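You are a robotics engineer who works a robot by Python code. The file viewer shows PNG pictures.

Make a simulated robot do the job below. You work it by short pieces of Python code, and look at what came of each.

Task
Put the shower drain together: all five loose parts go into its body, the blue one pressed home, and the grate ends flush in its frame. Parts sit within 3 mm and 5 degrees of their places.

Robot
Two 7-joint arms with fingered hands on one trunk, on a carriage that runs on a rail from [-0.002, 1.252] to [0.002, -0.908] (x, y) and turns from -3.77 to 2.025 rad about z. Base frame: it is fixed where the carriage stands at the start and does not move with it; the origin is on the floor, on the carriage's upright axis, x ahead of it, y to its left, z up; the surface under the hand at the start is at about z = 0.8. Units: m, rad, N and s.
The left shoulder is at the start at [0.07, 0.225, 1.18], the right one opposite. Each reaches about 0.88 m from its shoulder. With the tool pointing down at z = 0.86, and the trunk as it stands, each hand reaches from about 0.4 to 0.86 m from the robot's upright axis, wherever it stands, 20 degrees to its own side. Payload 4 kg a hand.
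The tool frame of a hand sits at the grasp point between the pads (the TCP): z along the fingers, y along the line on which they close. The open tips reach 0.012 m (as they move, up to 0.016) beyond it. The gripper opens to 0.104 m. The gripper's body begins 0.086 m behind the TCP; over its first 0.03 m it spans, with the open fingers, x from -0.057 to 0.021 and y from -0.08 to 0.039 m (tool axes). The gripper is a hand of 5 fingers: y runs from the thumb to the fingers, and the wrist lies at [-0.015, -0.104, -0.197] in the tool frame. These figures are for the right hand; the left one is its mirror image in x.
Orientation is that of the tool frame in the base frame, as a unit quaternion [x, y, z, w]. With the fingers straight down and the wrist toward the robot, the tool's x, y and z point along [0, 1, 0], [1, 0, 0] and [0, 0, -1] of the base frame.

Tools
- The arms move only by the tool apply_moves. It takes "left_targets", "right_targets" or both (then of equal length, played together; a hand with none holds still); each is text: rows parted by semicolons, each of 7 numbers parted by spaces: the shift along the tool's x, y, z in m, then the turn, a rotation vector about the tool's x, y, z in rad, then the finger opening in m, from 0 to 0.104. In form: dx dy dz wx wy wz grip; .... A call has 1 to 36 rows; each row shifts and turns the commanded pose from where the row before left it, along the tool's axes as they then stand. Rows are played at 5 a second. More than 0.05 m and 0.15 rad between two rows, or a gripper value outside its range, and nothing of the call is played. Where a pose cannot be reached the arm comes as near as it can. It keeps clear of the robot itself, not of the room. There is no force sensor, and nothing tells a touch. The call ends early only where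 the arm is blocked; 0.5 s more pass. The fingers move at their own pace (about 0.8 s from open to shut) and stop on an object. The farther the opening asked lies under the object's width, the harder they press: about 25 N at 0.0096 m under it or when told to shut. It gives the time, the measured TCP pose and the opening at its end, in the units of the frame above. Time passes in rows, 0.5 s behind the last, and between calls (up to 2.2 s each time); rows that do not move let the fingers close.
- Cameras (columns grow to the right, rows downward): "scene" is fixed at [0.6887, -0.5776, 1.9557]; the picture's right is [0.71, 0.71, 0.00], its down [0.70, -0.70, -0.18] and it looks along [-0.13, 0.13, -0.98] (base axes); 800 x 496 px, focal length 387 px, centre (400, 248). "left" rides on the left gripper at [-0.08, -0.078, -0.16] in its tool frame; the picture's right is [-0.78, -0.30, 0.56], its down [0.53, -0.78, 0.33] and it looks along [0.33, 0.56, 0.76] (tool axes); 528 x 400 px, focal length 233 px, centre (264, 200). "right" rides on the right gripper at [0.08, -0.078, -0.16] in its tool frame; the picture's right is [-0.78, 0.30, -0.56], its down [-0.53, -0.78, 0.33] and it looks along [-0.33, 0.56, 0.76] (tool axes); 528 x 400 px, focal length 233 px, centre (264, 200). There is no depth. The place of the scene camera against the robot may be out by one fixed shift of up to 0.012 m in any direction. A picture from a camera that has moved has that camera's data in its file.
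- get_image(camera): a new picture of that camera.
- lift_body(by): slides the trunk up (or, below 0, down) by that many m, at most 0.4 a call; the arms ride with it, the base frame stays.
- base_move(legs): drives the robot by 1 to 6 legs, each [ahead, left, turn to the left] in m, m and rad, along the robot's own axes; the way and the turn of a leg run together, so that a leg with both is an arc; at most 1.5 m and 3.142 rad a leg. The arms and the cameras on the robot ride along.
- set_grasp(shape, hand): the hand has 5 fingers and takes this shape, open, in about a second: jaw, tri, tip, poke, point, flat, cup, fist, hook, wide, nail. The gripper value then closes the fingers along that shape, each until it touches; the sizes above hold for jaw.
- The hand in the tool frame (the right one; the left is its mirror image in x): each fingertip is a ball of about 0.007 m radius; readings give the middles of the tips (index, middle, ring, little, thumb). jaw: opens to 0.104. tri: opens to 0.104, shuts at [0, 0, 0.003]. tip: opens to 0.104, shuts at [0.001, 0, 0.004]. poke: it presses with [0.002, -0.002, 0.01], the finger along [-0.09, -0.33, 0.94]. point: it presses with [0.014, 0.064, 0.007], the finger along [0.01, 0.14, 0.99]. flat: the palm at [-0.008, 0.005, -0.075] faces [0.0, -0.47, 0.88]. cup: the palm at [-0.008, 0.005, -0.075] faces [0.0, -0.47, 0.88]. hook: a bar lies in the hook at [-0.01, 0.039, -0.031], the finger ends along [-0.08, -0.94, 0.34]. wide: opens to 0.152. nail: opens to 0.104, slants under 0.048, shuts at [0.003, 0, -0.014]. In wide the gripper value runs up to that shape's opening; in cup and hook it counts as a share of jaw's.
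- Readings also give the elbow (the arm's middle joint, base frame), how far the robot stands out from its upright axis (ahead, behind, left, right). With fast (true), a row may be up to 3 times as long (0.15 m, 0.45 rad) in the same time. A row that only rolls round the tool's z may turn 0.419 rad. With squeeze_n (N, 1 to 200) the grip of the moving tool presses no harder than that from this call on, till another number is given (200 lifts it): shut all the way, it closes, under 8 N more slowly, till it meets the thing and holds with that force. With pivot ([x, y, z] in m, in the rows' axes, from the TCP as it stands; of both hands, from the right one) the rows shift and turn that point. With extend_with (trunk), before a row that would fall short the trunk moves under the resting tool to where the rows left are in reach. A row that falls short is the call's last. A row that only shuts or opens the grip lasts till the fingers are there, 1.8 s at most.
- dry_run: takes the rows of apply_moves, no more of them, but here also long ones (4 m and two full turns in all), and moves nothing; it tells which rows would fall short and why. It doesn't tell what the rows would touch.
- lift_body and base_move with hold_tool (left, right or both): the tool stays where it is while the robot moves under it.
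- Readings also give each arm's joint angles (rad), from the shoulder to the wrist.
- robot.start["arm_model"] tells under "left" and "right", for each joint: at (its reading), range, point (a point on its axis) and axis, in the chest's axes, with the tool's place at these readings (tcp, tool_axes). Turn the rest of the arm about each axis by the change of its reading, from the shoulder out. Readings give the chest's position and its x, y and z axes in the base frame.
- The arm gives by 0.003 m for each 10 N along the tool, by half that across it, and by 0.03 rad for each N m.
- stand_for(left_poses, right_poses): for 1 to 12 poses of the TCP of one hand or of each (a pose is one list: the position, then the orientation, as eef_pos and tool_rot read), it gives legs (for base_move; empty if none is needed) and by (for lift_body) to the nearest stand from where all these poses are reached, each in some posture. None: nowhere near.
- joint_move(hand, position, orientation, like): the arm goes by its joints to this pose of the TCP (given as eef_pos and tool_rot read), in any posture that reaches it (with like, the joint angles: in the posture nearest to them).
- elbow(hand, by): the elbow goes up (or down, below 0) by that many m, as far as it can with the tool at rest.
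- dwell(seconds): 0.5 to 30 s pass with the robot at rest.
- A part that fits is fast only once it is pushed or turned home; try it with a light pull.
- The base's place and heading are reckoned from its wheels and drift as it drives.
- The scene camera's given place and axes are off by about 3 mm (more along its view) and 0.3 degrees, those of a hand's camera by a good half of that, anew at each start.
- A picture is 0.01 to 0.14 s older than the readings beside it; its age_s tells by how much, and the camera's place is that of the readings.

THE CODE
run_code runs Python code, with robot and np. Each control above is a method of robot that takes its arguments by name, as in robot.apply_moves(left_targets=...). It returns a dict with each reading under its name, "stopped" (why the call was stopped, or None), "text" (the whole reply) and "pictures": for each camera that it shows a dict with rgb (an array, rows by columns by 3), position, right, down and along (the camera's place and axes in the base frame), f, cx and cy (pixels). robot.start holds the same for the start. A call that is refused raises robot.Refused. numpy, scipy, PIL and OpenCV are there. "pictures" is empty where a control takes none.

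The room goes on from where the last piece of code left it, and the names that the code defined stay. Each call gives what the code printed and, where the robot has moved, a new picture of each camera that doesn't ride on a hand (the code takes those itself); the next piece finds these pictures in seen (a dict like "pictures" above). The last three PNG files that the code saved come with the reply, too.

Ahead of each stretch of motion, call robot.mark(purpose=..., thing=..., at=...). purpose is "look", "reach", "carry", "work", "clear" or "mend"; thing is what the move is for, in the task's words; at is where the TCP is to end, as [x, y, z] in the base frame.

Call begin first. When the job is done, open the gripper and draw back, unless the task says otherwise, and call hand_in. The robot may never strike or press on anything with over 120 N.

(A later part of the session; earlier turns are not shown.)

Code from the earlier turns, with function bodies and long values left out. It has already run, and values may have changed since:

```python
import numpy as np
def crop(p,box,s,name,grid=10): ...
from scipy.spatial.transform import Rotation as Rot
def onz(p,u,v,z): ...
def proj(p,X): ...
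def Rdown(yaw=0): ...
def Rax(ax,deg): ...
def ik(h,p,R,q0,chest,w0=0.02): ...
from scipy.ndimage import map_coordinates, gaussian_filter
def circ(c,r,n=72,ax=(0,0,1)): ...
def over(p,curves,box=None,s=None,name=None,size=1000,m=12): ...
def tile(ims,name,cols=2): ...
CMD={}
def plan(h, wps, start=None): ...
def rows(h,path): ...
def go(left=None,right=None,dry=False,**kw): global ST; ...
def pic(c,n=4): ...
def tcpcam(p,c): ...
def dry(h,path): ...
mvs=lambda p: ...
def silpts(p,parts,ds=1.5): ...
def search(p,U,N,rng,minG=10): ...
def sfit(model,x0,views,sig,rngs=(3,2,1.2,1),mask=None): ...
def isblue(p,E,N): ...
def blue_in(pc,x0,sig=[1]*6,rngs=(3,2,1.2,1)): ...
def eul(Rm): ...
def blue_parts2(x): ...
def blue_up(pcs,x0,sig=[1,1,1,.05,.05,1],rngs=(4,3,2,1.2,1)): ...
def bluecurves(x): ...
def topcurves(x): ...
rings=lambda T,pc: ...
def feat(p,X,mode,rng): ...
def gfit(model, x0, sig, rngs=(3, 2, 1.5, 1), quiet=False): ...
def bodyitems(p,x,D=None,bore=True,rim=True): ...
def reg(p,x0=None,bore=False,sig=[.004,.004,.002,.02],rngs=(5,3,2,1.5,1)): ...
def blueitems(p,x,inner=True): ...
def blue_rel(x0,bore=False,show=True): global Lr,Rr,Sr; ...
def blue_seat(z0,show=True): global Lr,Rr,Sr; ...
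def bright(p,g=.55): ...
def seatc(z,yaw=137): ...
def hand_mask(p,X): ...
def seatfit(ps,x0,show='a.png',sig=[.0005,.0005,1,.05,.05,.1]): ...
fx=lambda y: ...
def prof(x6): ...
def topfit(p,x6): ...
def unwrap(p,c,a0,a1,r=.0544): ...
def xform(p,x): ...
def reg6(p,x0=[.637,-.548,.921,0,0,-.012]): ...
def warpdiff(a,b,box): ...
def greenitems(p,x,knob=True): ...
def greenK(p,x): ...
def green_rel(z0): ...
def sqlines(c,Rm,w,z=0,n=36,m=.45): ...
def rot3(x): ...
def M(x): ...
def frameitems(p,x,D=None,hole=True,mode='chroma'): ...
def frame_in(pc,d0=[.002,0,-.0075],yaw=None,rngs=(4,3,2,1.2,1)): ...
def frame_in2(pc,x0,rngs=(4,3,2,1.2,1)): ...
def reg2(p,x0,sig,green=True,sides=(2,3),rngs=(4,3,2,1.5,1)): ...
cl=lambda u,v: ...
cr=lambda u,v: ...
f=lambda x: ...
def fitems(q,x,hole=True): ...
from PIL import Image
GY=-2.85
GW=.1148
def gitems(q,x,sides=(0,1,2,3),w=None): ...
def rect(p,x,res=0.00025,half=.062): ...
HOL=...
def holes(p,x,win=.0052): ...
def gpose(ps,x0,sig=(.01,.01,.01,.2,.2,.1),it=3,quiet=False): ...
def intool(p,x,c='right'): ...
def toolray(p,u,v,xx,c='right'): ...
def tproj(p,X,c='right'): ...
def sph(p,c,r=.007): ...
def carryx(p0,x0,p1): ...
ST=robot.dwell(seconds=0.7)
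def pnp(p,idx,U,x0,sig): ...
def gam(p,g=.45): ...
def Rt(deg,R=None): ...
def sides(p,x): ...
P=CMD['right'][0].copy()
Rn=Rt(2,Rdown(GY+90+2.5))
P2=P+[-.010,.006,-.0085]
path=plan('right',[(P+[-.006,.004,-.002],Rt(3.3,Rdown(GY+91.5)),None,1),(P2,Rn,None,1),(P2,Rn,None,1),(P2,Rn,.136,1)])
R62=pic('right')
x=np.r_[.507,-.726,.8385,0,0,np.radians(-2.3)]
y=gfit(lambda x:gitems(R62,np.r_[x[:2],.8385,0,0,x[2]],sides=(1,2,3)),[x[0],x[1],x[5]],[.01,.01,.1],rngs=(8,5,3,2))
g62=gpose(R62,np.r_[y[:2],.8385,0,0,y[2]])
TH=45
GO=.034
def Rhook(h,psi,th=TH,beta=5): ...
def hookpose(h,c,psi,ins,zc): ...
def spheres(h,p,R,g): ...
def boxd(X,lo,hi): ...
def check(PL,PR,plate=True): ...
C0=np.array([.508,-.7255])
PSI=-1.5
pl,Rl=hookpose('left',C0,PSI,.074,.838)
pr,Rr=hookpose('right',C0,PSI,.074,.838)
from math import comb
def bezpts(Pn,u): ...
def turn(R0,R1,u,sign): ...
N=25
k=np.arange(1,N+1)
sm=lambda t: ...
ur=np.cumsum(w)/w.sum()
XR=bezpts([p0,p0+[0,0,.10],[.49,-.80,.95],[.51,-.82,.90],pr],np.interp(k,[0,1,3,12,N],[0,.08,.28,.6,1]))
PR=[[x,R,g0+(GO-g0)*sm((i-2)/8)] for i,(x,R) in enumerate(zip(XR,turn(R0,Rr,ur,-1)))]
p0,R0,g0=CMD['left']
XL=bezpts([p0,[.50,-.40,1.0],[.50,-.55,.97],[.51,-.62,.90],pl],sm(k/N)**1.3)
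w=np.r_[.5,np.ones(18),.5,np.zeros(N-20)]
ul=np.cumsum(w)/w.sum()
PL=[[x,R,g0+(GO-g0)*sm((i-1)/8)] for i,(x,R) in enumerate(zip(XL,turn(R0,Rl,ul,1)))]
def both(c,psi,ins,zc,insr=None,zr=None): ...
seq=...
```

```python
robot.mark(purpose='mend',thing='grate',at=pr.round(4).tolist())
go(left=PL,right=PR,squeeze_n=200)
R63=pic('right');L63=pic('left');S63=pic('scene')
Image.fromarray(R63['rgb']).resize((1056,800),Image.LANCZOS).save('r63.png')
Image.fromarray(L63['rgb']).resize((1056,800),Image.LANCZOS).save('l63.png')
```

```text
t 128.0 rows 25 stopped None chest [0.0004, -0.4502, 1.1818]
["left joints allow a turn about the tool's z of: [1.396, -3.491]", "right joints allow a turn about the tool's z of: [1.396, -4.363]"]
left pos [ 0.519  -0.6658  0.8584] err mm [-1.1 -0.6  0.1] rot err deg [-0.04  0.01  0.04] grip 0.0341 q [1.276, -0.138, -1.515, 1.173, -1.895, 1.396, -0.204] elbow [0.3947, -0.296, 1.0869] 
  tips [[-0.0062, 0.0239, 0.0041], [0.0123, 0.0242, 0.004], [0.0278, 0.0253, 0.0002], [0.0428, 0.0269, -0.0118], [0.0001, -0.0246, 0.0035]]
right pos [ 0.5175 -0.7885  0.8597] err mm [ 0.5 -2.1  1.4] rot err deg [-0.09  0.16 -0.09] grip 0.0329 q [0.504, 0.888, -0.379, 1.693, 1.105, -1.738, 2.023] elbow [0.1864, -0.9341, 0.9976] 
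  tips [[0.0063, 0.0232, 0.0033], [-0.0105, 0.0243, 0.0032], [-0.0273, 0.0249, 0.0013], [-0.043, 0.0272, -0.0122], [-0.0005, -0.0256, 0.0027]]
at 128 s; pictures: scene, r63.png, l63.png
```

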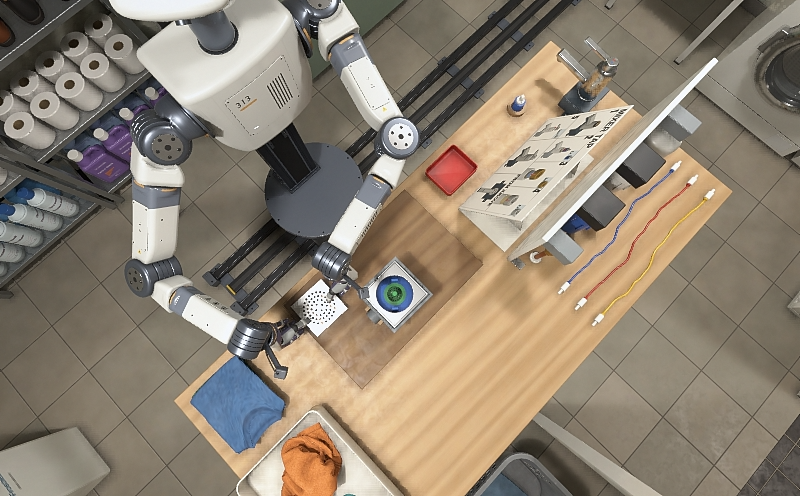

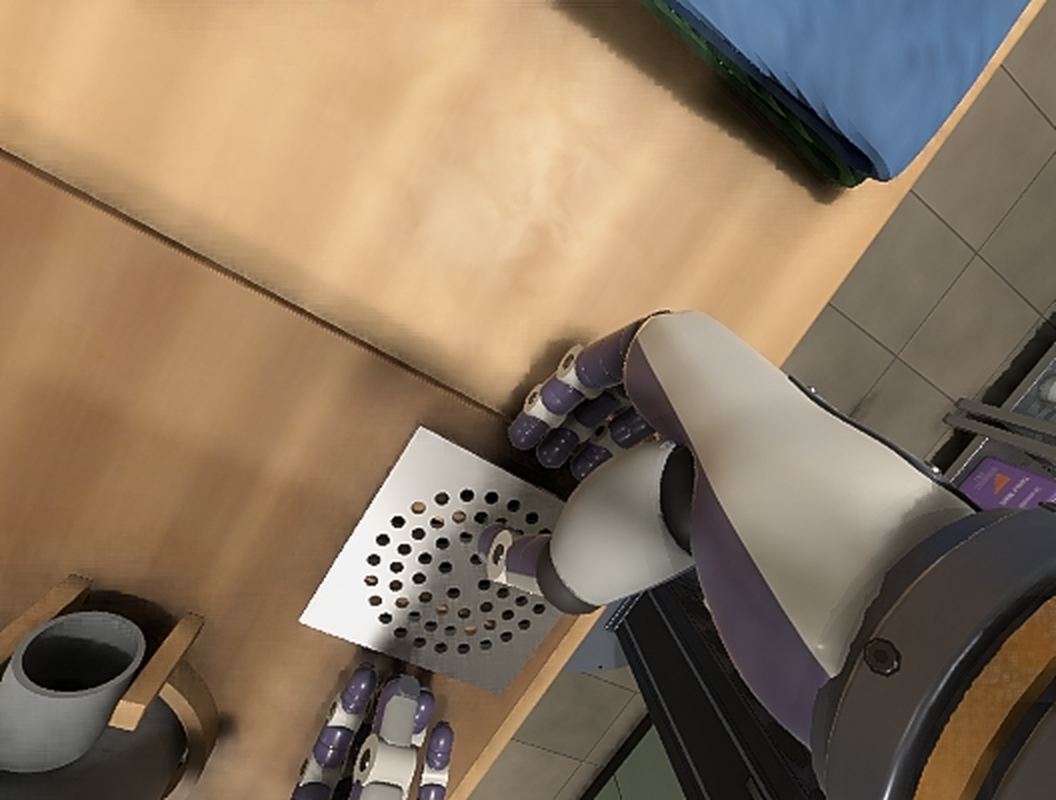

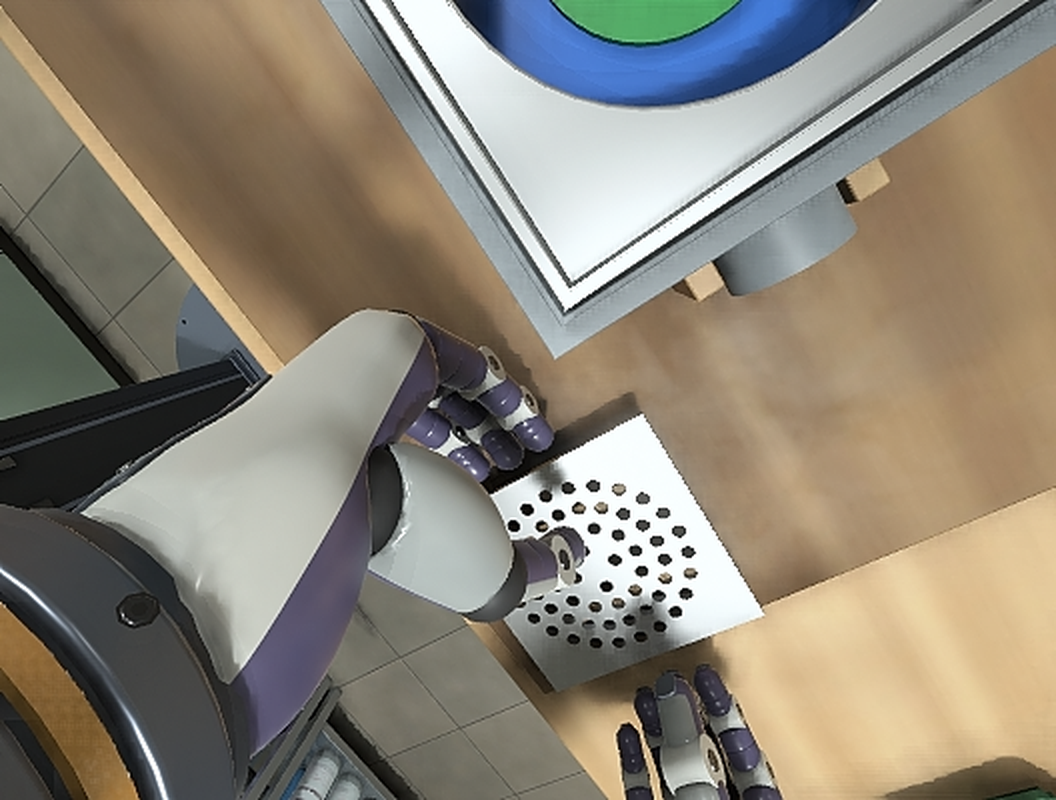

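```python
TIP={'right':np.array([[.006,.0238,.0036],[-.0107,.0243,.0038],[-.0273,.025,.0005]])};TIP['left']=TIP['right']*[-1,1,1]
def tipsrel(p,x,h):
    tp,tR=tcpcam(p,h);X=(TIP[h]@tR.T+tp-x[:3])@rot3(x);print('  ',h,'tips in plate frame mm',(X*1000).round(1).tolist(),' tcp-cmd',((tp-CMD[h][0])*1000).round(1));return X
x0=np.r_[.508,-.726,.8385,0,0,np.radians(-1.5)]
gR=gpose(R63,x0);tipsrel(R63,gR,'right');gL=gpose(L63,x0);tipsrel(L63,gL,'left')
def sphh(p,h,c,r=.007):
    tp,tR=tcpcam(p,h);C=tR@np.array(c)+tp;return circ(C,r,60,(C-p['position'])/np.linalg.norm(C-p['position']))
def sphw(p,C,r=.007):return circ(C,r,60,(C-p['position'])/np.linalg.norm(C-p['position']))
XR_=tipsrel(R63,gR,'right');XL_=tipsrel(L63,gL,'left')
ims=[]
for p,g_,bx in((R63,gR,((240,180,320,250),(155,315,235,385))),(L63,gL,((210,180,290,250),(300,315,380,385)))):
    for b in bx:ims.append(over(gam(p,.7),[sphw(p,rot3(g_)@X+g_[:3]) for X in np.vstack([XR_,XL_])],box=b,size=720))
tile(ims,'a.png',2)
crop(L63,(240,100,340,190),10,'b.png');
```

```text
holes [45] med px 0.042 [ 0.5079 -0.7262  0.8389] [-0.14 -0.13 -1.59]
   right tips in plate frame mm [[17.4, -76.9, 0.7], [0.8, -75.8, -0.5], [-16.0, -77.4, 0.6]]  tcp-cmd [ 0.9 -2.3  0.6]
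  holes [45] med px 0.041 [ 0.5077 -0.7226  0.8391] [-0.16  0.16 -1.79]
   left tips in plate frame mm [[13.6, 72.3, 3.6], [-3.0, 71.2, 2.2], [-19.9, 72.7, 3.2]]  tcp-cmd [-2.8 -0.1  3.2]
   right tips in plate frame mm [[17.4, -76.9, 0.7], [0.8, -75.8, -0.5], [-16.0, -77.4, 0.6]]  tcp-cmd [ 0.9 -2.3  0.6]
   left tips in plate frame mm [[13.6, 72.3, 3.6], [-3.0, 71.2, 2.2], [-19.9, 72.7, 3.2]]  tcp-cmd [-2.8 -0.1  3.2]
at 128 s; pictures: a.png, b.png
```

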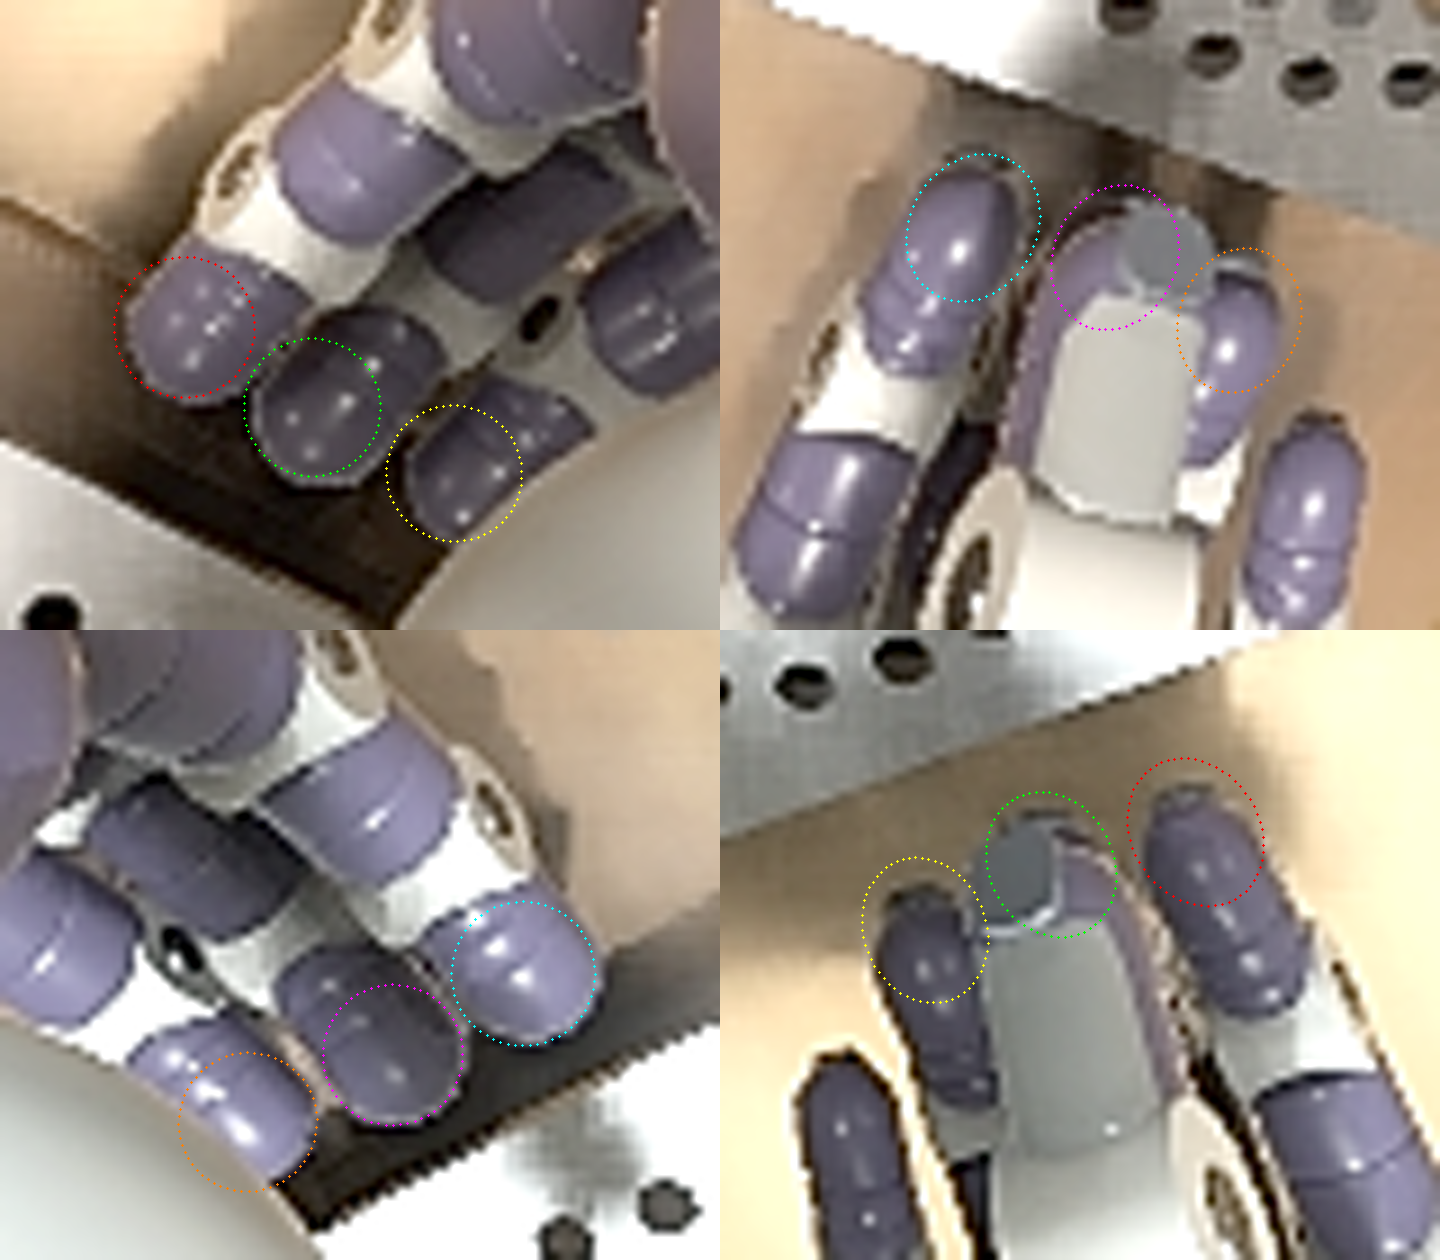

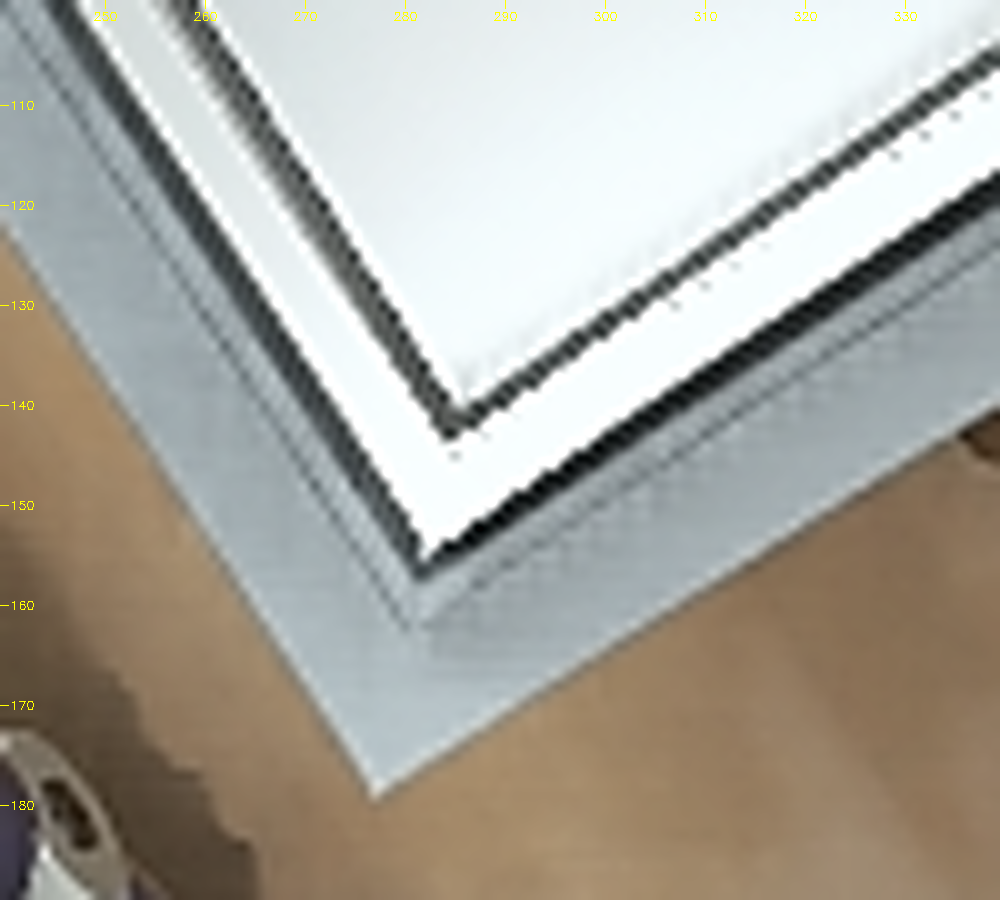

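```python
o=onz(L63,282.2,155.6,.9343);i_=onz(L63,284.8,143.6,.9343);print(o,i_,(i_-o)*1000)
for d in(.002,.003,.004,.005):print(d,proj(L63,i_-[0,0,d]))
print(onz(L63,277,179.5,.9205),L63['position'])
# profile across the -y wall and the -x wall
for nn in([0,-1,0],[-1,0,0]):
    nn=Rax([0,0,1],-.45)@np.array(nn,float);e=np.array([-nn[1],nn[0],0]);e=e*np.sign(e@[1,1,0])
    t=np.arange(-.009,.004,.0002);V=[]
    for s_ in np.linspace(.012,.03,20):
        U=proj(L63,o+e*s_+np.outer(t,nn));V.append(map_coordinates(L63['rgb'].astype(float).mean(-1),[U[:,1]-.5,U[:,0]-.5],order=1))
    print([(round(a*1000,1),int(b)) for a,b in zip(t,np.mean(V,0))][10:55])
```

```text
[ 0.575  -0.6079  0.9343] [ 0.5785 -0.6045  0.9343] [3.5387 3.4112 0.    ]
0.002 [285.0982 143.3003]
0.003 [285.2442 143.1542]
0.004 [285.3873 143.0108]
0.005 [285.5277 142.8702]
[ 0.5648 -0.6167  0.9205] [ 0.5867 -0.603   1.0315]
[(np.float64(-7.0), 248), (np.float64(-6.8), 248), (np.float64(-6.6), 249), (np.float64(-6.4), 249), (np.float64(-6.2), 249), (np.float64(-6.0), 248), (np.float64(-5.8), 247), (np.float64(-5.6), 246), (np.float64(-5.4), 243), (np.float64(-5.2), 240), (np.float64(-5.0), 238), (np.float64(-4.8), 237), (np.float64(-4.6), 237), (np.float64(-4.4), 240), (np.float64(-4.2), 227), (np.float64(-4.0), 172), (np.float64(-3.8), 109), (np.float64(-3.6), 89), (np.float64(-3.4), 101), (np.float64(-3.2), 157), (np.float64(-3.0), 227), (np.float64(-2.8), 247), (np.float64(-2.6), 244), (np.float64(-2.4), 249), (np.float64(-2.2), 251), (np.float64(-2.0), 251), (np.float64(-1.8), 251), (np.float64(-1.6), 251), (np.float64(-1.4), 251), (np.float64(-1.2), 251), (np.float64(-1.0), 251), (np.float64(-0.8), 252), (np.float64(-0.6), 253), (np.float64(-0.4), 251), (np.float64(-0.2), 218), (np.float64(0.0), 130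), (np.float64(0.2), 55), (np.float64(0.4), 36), (np.float64(0.6), 39), (np.float64(0.8), 46), (np.float64(1.0), 75), (np.float64(1.2), 119), (np.float64(1.4), 150), (np.float64(1.6), 158), (np.float64(1.8), 156)]
[(np.float64(-7.0), 222), (np.float64(-6.8), 222), (np.float64(-6.6), 222), (np.float64(-6.4), 222), (np.float64(-6.2), 221), (np.float64(-6.0), 221), (np.float64(-5.8), 220), (np.float64(-5.6), 220), (np.float64(-5.4), 221), (np.float64(-5.2), 222), (np.float64(-5.0), 227), (np.float64(-4.8), 231), (np.float64(-4.6), 206), (np.float64(-4.4), 137), (np.float64(-4.2), 91), (np.float64(-4.0), 93), (np.float64(-3.8), 98), (np.float64(-3.6), 106), (np.float64(-3.4), 137), (np.float64(-3.2), 171), (np.float64(-3.0), 197), (np.float64(-2.8), 222), (np.float64(-2.6), 230), (np.float64(-2.4), 227), (np.float64(-2.2), 224), (np.float64(-2.0), 223), (np.float64(-1.8), 223), (np.float64(-1.6), 223), (np.float64(-1.4), 223), (np.float64(-1.2), 225), (np.float64(-1.0), 229), (np.float64(-0.8), 235), (np.float64(-0.6), 215), (np.float64(-0.4), 151), (np.float64(-0.2), 92), (np.float64(0.0), 70), (np.float64(0.2), 70), (np.float64(0.4), 79), (np.float64(0.6), 101), (np.float64(0.8), 136), (np.float64(1.0), 159), (np.float64(1.2), 165), (np.float64(1.4), 164), (np.float64(1.6), 159), (np.float64(1.8), 147)]
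at 128 s; pictures: none, as the robot has not moved
```

```python
Rp=Rax([0,0,1],-1.6)
PL0=CMD['left'][0].copy();PR0=CMD['right'][0].copy()
dl=np.array([[.002,-.0035,-.007],[.0025,-.007,-.011],[.0025,-.012,-.011],[.0025,-.018,-.0105]])@Rp.T
dr=np.array([[-.0005,.008,-.005],[-.0005,.0115,-.009],[-.0005,.0165,-.009],[-.0005,.0225,-.0085]])@Rp.T
robot.mark(purpose='reach',thing='grate',at=(PR0+dr[-1]).round(4).tolist())
go(left=[[PL0+d,Rl,GO] for d in dl],right=[[PR0+d,Rr,GO] for d in dr])
R64=pic('right',2);L64=pic('left',2)
x0=np.r_[.508,-.726,.8415,0,0,np.radians(-1.5)]
gR=gpose(R64,x0);tipsrel(R64,gR,'right');x0[1]+=.002;gL=gpose(L64,x0);tipsrel(L64,gL,'left')
tile([crop(gam(R64,.7),(140,180,330,400),4,'a.png'),crop(gam(L64,.7),(200,180,390,400),4,'a.png')],'a.png')
```

```text
t 129.3 rows 4 stopped None chest [0.0014, -0.4496, 1.1805]
["left joints allow a turn about the tool's z of: [1.396, -3.491]", "right joints allow a turn about the tool's z of: [1.396, -4.538]"]
left pos [ 0.5197 -0.6827  0.8491] err mm [-2.4  0.5  1.3] rot err deg [0.07 0.01 0.05] grip 0.035 q [1.267, -0.197, -1.525, 1.087, -1.899, 1.377, -0.229] elbow [0.3881, -0.3166, 1.0787] 
  tips [[-0.007, 0.0252, 0.0036], [0.0123, 0.0242, 0.004], [0.0271, 0.0254, -0.0005], [0.0424, 0.0279, -0.0118], [0.0001, -0.0246, 0.0035]]
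right pos [ 0.5186 -0.767   0.8489] err mm [ 1.5 -3.1 -0.9] rot err deg [-0.2   0.12  0.01] grip 0.0342 q [0.515, 0.867, -0.426, 1.719, 1.089, -1.724, 2.075] elbow [0.1924, -0.9294, 0.9922] 
  tips [[0.0061, 0.0247, 0.0048], [-0.0113, 0.0254, 0.0039], [-0.0273, 0.0249, 0.0013], [-0.043, 0.0272, -0.0122], [-0.0005, -0.0256, 0.0027]]
  holes [] med px 0.0 [ 0.508  -0.726   0.8415] [ 0.   0.  -1.5]
   right tips in plate frame mm [[17.4, -54.4, -12.5], [0.7, -53.4, -13.7], [-16.1, -55.0, -12.6]]  tcp-cmd [ 1.4 -2.1 -1.7]
  holes [15] med px 0.35 [ 0.5099 -0.7266  0.8426] [ 3.23  0.22 -1.7 ]
   left tips in plate frame mm [[13.4, 58.6, -16.3], [-3.2, 57.4, -17.7], [-20.0, 59.0, -16.8]]  tcp-cmd [-3.3  1.1  0.8]
at 129 s; pictures: scene, a.png
```

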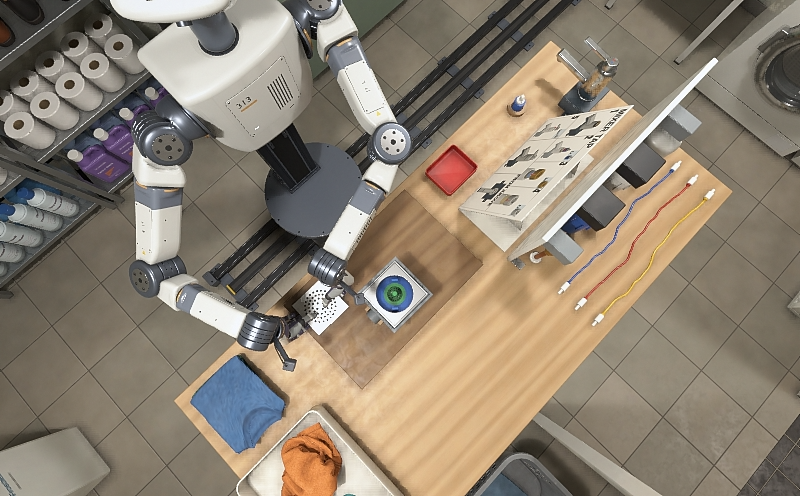

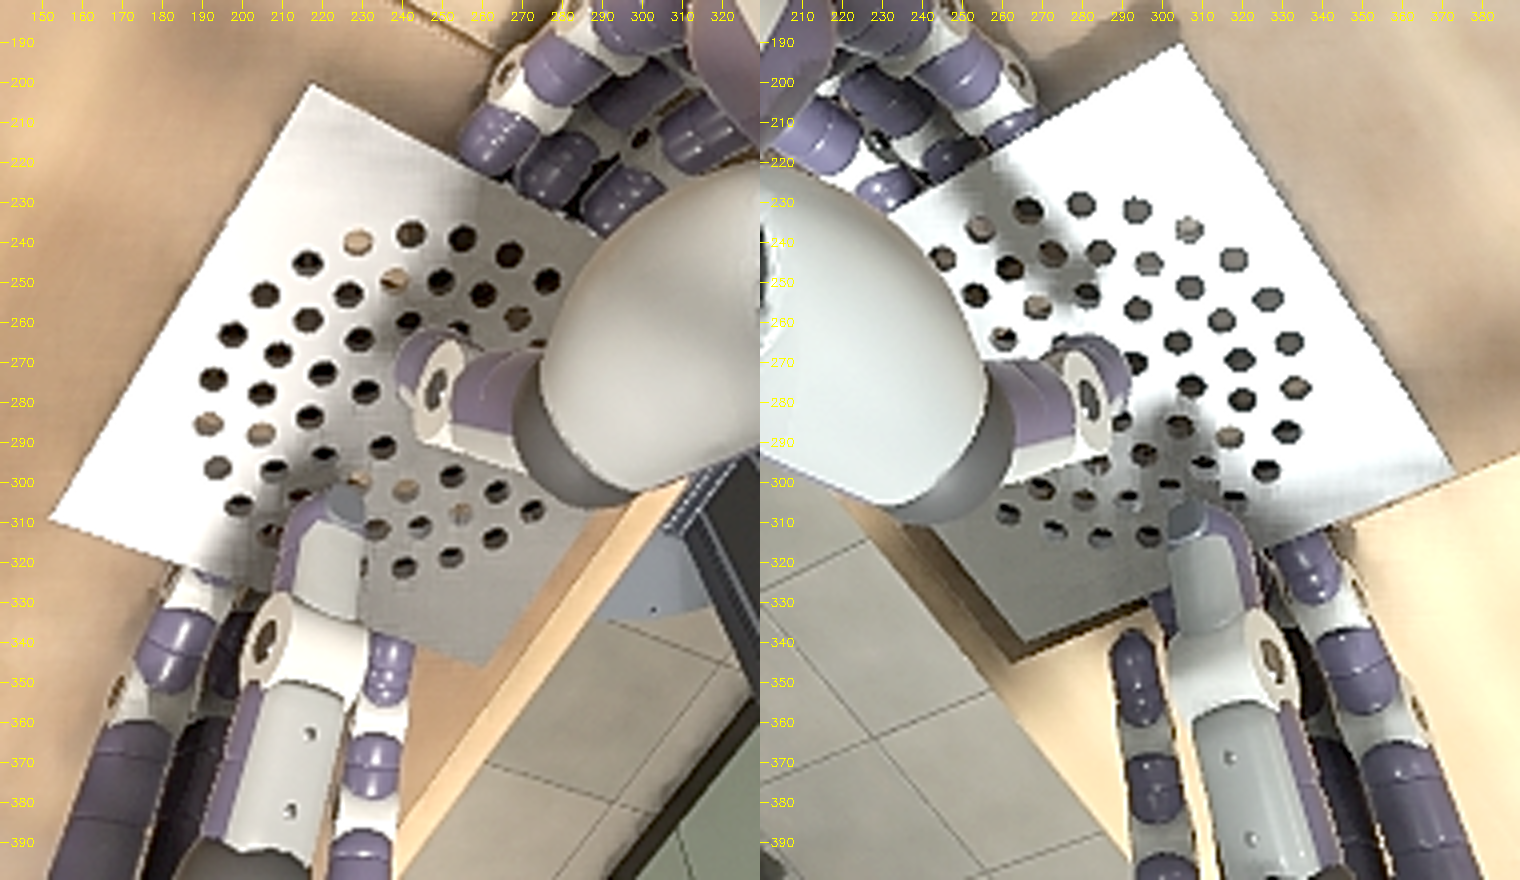

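```python
sg=np.array([.02,.02,.02,.3,.3,.2])
x0=np.r_[.508,-.72,.843,0,0,np.radians(-1.5)]
xr=pnp(R64,[3,0,1],np.array([[217.5,200.5],[151.5,309.5],[260,346]]),x0,sg);print(xr)
gR=gpose(R64,xr);tipsrel(R64,gR,'right')
xl=pnp(L64,[0,3,2],np.array([[305.5,190.5],[374,298],[266,340.5]]),x0,sg);print(xl)
gL=gpose(L64,xl);tipsrel(L64,gL,'left')
```

```text
[ 0.509  -0.7201  0.8394  0.0216 -0.0353 -0.019 ]
  holes [35] med px 0.028 [ 0.5083 -0.72    0.8394] [ 1.63 -1.11 -0.81]
   right tips in plate frame mm [[16.3, -61.0, -9.0], [-0.3, -59.8, -9.9], [-17.2, -61.1, -8.5]]  tcp-cmd [ 1.4 -2.1 -1.7]
[ 0.5082 -0.7178  0.8377  0.0257 -0.0057 -0.0192]
  holes [30] med px 0.033 [ 0.5081 -0.7177  0.8387] [ 1.68 -0.98 -0.87]
   left tips in plate frame mm [[16.0, 50.0, -11.0], [-0.7, 49.2, -12.0], [-17.5, 51.0, -10.7]]  tcp-cmd [-3.3  1.1  0.8]
at 129 s; pictures: none, as the robot has not moved
```

```python
PL0=CMD['left'][0].copy();PR0=CMD['right'][0].copy()
dl=np.array([[0,0,0],[0,0,0],[0,0,.005],[0,0,.016]]);dr=np.array([[0,.003,0],[0,.006,0],[0,.0065,.006],[0,.0065,.018]])
robot.mark(purpose='carry',thing='grate',at=[.648,-.585,.963])
go(left=[[PL0+d,Rl,GO] for d in dl],right=[[PR0+d,Rr,GO] for d in dr])
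R65=pic('right',2);L65=pic('left',2)
def track(p,xprev,pprev,h,sides=(0,1,3)):
    t0,R0=tcpcam(pprev,h);t1,R1=tcpcam(p,h);D=R1@R0.T;Rm=D@rot3(xprev);c=D@(xprev[:3]-t0)+t1
    yaw=np.arctan2(Rm[1,0],Rm[0,0]);tv=Rot.from_matrix(Rm@Rot.from_rotvec([0,0,-yaw]).as_matrix()).as_rotvec();x=np.r_[c,tv[:2],yaw]
    best=None
    for dy in(0,-.003,.003,-.006,.006):
        for dz in(0,.003,-.003):
            k,U=holes(p,x+[0,dy,dz,0,0,0])
            if len(k)<8:continue
            e=np.median(np.linalg.norm(proj(p,HOL[k]@rot3(x).T+x[:3]+[0,dy,dz])-U,axis=1));sc=len(k)-e*3-abs(dy)*500
            if best is None or sc>best[0]:best=(sc,x+[0,dy,dz,0,0,0])
    return gpose(p,x if best is None else best[1])
gR65=track(R65,gR,R64,'right');tipsrel(R65,gR65,'right');gL65=track(L65,gL,L64,'left');tipsrel(L65,gL65,'left')
tile([over(gam(p,.7),sqlines(x[:3],rot3(x),GW,m=.5),box=b,size=880) for p,x,b in((R65,gR65,(140,180,330,400)),(L65,gL65,(200,180,390,400)))],'a.png')
```

```text
t 130.7 rows 4 stopped None chest [0.0015, -0.4497, 1.1805]
["left joints allow a turn about the tool's z of: [1.396, -3.491]", "right joints allow a turn about the tool's z of: [1.222, -4.538]"]
left pos [ 0.5211 -0.6823  0.8651] err mm [-1.   0.9  1.3] rot err deg [-0.04  0.01  0.04] grip 0.0344 q [1.29, -0.192, -1.508, 1.103, -1.883, 1.398, -0.222] elbow [0.3905, -0.312, 1.0888] 
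  tips [[-0.0064, 0.0244, 0.0035], [0.0123, 0.0242, 0.004], [0.0269, 0.023, -0.0001], [0.043, 0.0261, -0.0114], [0.0001, -0.0246, 0.0035]]
right pos [ 0.5175 -0.7601  0.8678] err mm [ 0.4 -2.7  0. ] rot err deg [-0.1   0.12  0.02] grip 0.0325 q [0.541, 0.864, -0.419, 1.749, 1.107, -1.766, 2.103] elbow [0.1978, -0.9292, 0.9934] 
  tips [[0.0055, 0.0238, 0.0044], [-0.0111, 0.0232, 0.0041], [-0.0281, 0.0245, 0.0001], [-0.0425, 0.0267, -0.0126], [-0.0005, -0.0256, 0.0027]]
  holes [32] med px 0.06 [ 0.5091 -0.7203  0.8601] [-1.43 -0.03 -0.54]
   right tips in plate frame mm [[14.0, -52.5, -13.6], [-2.6, -51.2, -14.8], [-19.5, -52.5, -13.7]]  tcp-cmd [ 0.1 -1.  -0.9]
  holes [30] med px 0.045 [ 0.5109 -0.721   0.8596] [-1.79 -0.04 -0.5 ]
   left tips in plate frame mm [[16.5, 52.2, -12.3], [-0.1, 51.4, -13.6], [-16.9, 53.3, -12.5]]  tcp-cmd [-0.4 -0.7  1. ]
at 131 s; pictures: scene, a.png
```

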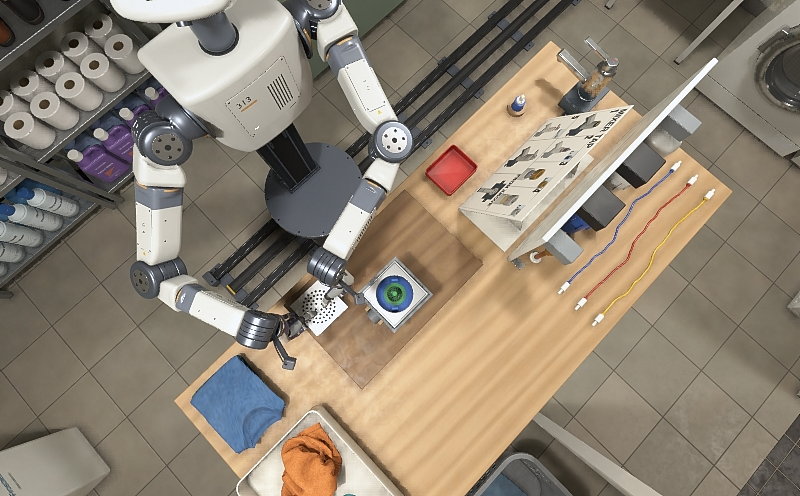

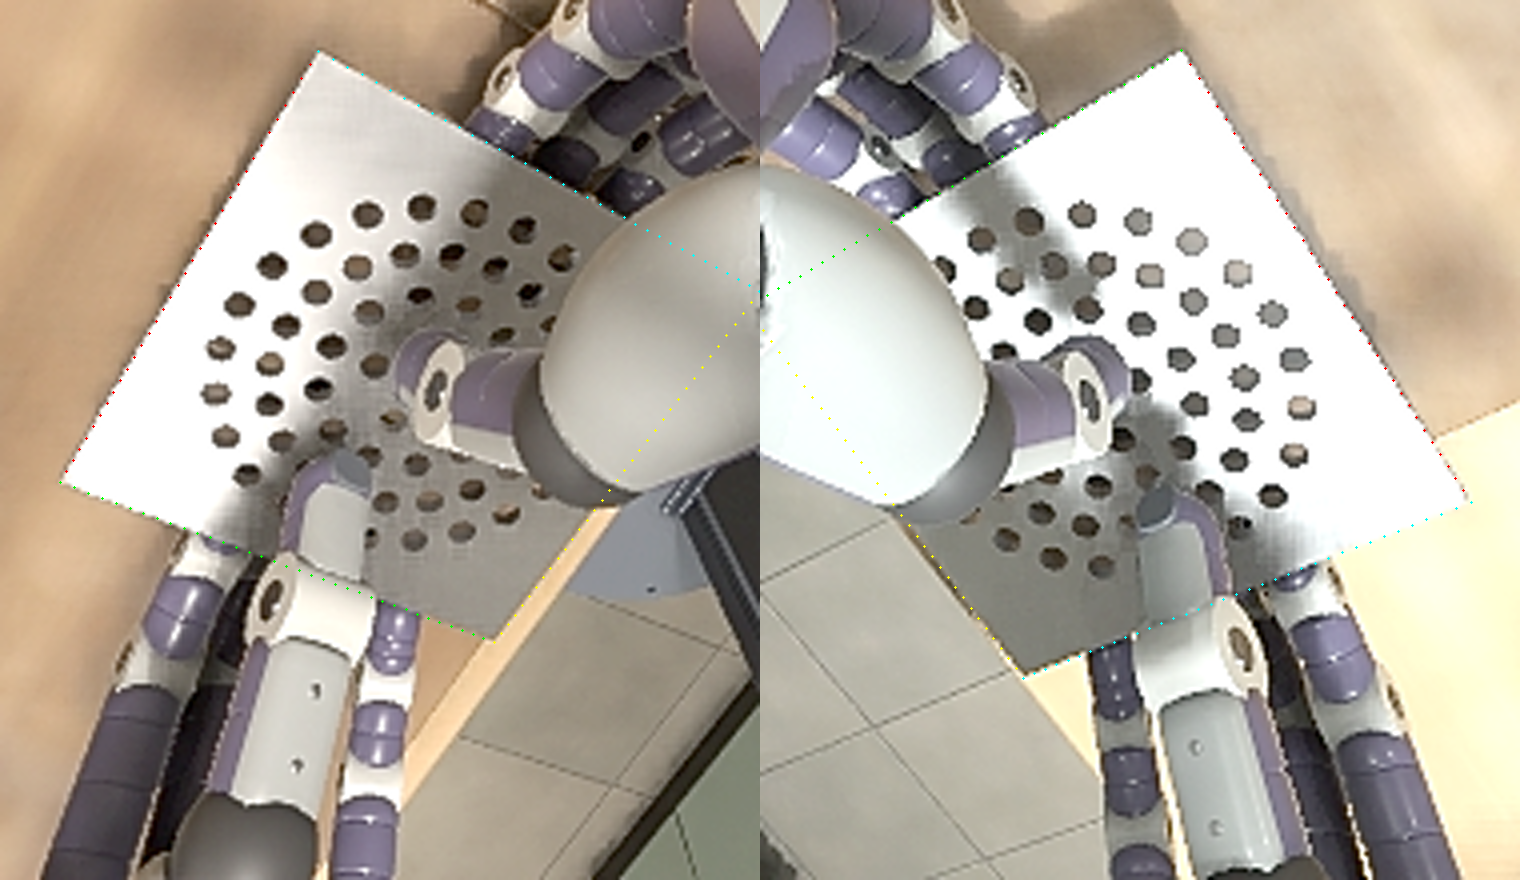

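```python
PL0=CMD['left'][0].copy();PR0=CMD['right'][0].copy()
D=np.array([.1268,.1723,.104])
w=np.r_[.35,.7,np.ones(10),.75,.45,.2];u=np.cumsum(w)/w.sum()
X=bezpts([[0,0,0],[0,0,.14],[-.01,0,.14],[D[0],D[1],.13],D],u)
PL=[[PL0+x+np.array([0,0,.002])*a,Rl,GO] for x,a in zip(X,u)];PR=[[PR0+x-np.array([0,0,.001])*a,Rr,GO] for x,a in zip(X,u)]
print((X*1000).round(0).tolist(),np.linalg.norm(np.diff(X,axis=0),axis=1).max())
check(PL,PR);go(left=PL,right=PR,dry=True)
```

```text
[[-0.0, 0.0, 9.0], [-0.0, 0.0, 27.0], [0.0, 1.0, 52.0], [1.0, 4.0, 78.0], [6.0, 12.0, 101.0], [17.0, 28.0, 118.0], [31.0, 47.0, 125.0], [46.0, 68.0, 128.0], [61.0, 88.0, 128.0], [77.0, 108.0, 127.0], [92.0, 128.0, 124.0], [108.0, 148.0, 119.0], [119.0, 163.0, 114.0], [125.0, 170.0, 108.0], [127.0, 172.0, 104.0]] 0.025504793131633625
0 hands 18 4 4 body 23 117 grate 6 10 zmin 0.844 0.848 ymaxL -0.57 ik 0.0 0.0 q6 1.41 -1.78
1 hands 18 4 4 body 23 117 grate 24 28 zmin 0.862 0.866 ymaxL -0.57 ik 0.0 0.0 q6 1.44 -1.81
2 hands 18 4 4 body 27 116 grate 49 53 zmin 0.888 0.892 ymaxL -0.57 ik 0.0 0.0 q6 1.48 -1.87
3 hands 18 4 4 body 27 116 grate 75 78 zmin 0.914 0.917 ymaxL -0.56 ik 0.0 0.0 q6 1.51 -1.93
4 hands 18 4 4 body 34 114 grate 99 102 zmin 0.937 0.940 ymaxL -0.55 ik 0.0 0.0 q6 1.55 -1.96
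5 hands 18 4 4 body 31 106 grate 118 118 zmin 0.954 0.957 ymaxL -0.54 ik 0.0 0.0 q6 1.57 -1.96
6 hands 18 4 4 body 28 93 grate 130 126 zmin 0.962 0.964 ymaxL -0.52 ik 0.0 0.0 q6 1.59 -1.96
7 hands 18 4 4 body 31 81 grate 141 128 zmin 0.965 0.967 ymaxL -0.50 ik 0.0 0.0 q6 1.59 -1.96
8 hands 18 4 4 body 30 66 grate 151 128 zmin 0.965 0.967 ymaxL -0.48 ik 0.0 0.0 q6 1.59 -1.96
9 hands 18 4 4 body 29 49 grate 163 128 zmin 0.964 0.965 ymaxL -0.46 ik 0.0 0.0 q6 1.59 -1.95
10 hands 18 4 4 body 26 34 grate 177 129 zmin 0.961 0.962 ymaxL -0.44 ik 0.0 0.0 q6 1.58 -1.93
11 hands 18 4 4 body 22 23 grate 191 132 zmin 0.956 0.958 ymaxL -0.42 ik 0.0 0.0 q6 1.58 -1.91
12 hands 18 4 4 body 17 18 grate 201 135 zmin 0.951 0.952 ymaxL -0.40 ik 0.0 0.0 q6 1.57 -1.89
13 hands 18 4 4 body 11 12 grate 205 135 zmin 0.946 0.947 ymaxL -0.40 ik 0.0 0.0 q6 1.56 -1.87
14 hands 18 4 4 body 7 8 grate 205 132 zmin 0.941 0.942 ymaxL -0.39 ik 0.0 0.0 q6 1.55 -1.86
every row is in reach
left fingertips at the last pose, as now bent (base frame): [[0.654, -0.497, 0.951], [0.637, -0.497, 0.95], [0.62, -0.495, 0.952], [0.604, -0.486, 0.959], [0.647, -0.531, 0.986]]
right fingertips at the last pose, as now bent (base frame): [[0.649, -0.601, 0.952], [0.633, -0.599, 0.952], [0.615, -0.6, 0.953], [0.599, -0.61, 0.96], [0.645, -0.566, 0.987]]
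at 131 s; pictures: scene
```

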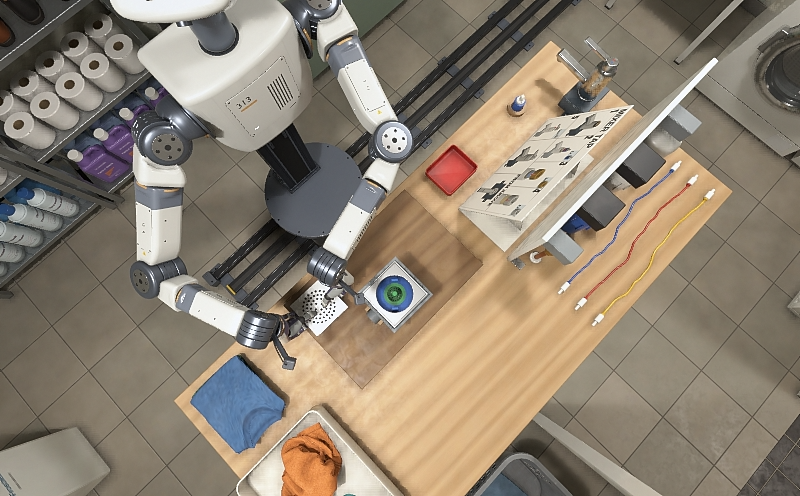

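```python
X=bezpts([[0,0,0],[0,0,.13],[-.01,0,.128],[D[0],D[1],.122],D],u)
PL=[[PL0+x+np.array([0,0,.002])*a,Rl,GO] for x,a in zip(X,u)];PR=[[PR0+x-np.array([0,0,.001])*a,Rr,GO] for x,a in zip(X,u)]
robot.mark(purpose='carry',thing='grate',at=PR[-1][0].round(4).tolist())
go(left=PL,right=PR)
R66=pic('right',3);L66=pic('left',3);S66=pic('scene',3)
gR66=track(R66,gR65,R65,'right');tipsrel(R66,gR66,'right');gL66=track(L66,gL65,L65,'left');tipsrel(L66,gL66,'left')
tile([crop(gam(R66,.8),(110,160,330,400),4,'a.png'),crop(L66,(200,160,420,400),4,'a.png')],'a.png')
crop(S66,(335,235,455,355),8,'b.png');
```

```text
t 134.2 rows 15 stopped None chest [0.0015, -0.4495, 1.1805]
["left joints allow a turn about the tool's z of: [3.84, -0.873]", "right joints allow a turn about the tool's z of: [1.222, -1.92]"]
left pos [ 0.6486 -0.5113  0.9681] err mm [-0.3 -0.4 -1.7] rot err deg [-0.04  0.01  0.04] grip 0.0346 q [1.518, 0.141, -1.466, 1.065, -1.623, 1.484, -0.597] elbow [0.4135, -0.2014, 1.163] 
  tips [[-0.0064, 0.0244, 0.0035], [0.0123, 0.0242, 0.004], [0.0266, 0.0253, -0.0001], [0.0428, 0.0268, -0.0117], [0.0001, -0.0246, 0.0035]]
right pos [ 0.6428 -0.5873  0.973 ] err mm [-1.1 -2.2  2.2] rot err deg [0.01 0.22 0.07] grip 0.0345 q [1.25, 0.496, -0.995, 1.326, 1.248, -1.758, 2.354] elbow [0.3649, -0.8278, 1.0931] 
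  tips [[0.0058, 0.0238, 0.0025], [-0.0108, 0.0244, 0.0036], [-0.0278, 0.0255, -0.0001], [-0.0418, 0.0266, -0.0116], [-0.0005, -0.0256, 0.0027]]
  holes [36] med px 0.045 [ 0.6359 -0.5502  0.9645] [-2.6 -1.7 -1.8]
   right tips in plate frame mm [[13.9, -50.7, -14.7], [-2.8, -49.8, -15.4], [-19.6, -51.6, -13.8]]  tcp-cmd [-0.7 -2.   0.8]
  holes [30] med px 0.047 [ 0.6373 -0.5473  0.963 ] [-2.56 -1.53 -1.85]
   left tips in plate frame mm [[15.8, 52.7, -11.9], [-0.9, 51.6, -12.8], [-17.7, 53.1, -11.2]]  tcp-cmd [-0.   0.7 -1.4]
at 134 s; pictures: scene, a.png, b.png
```

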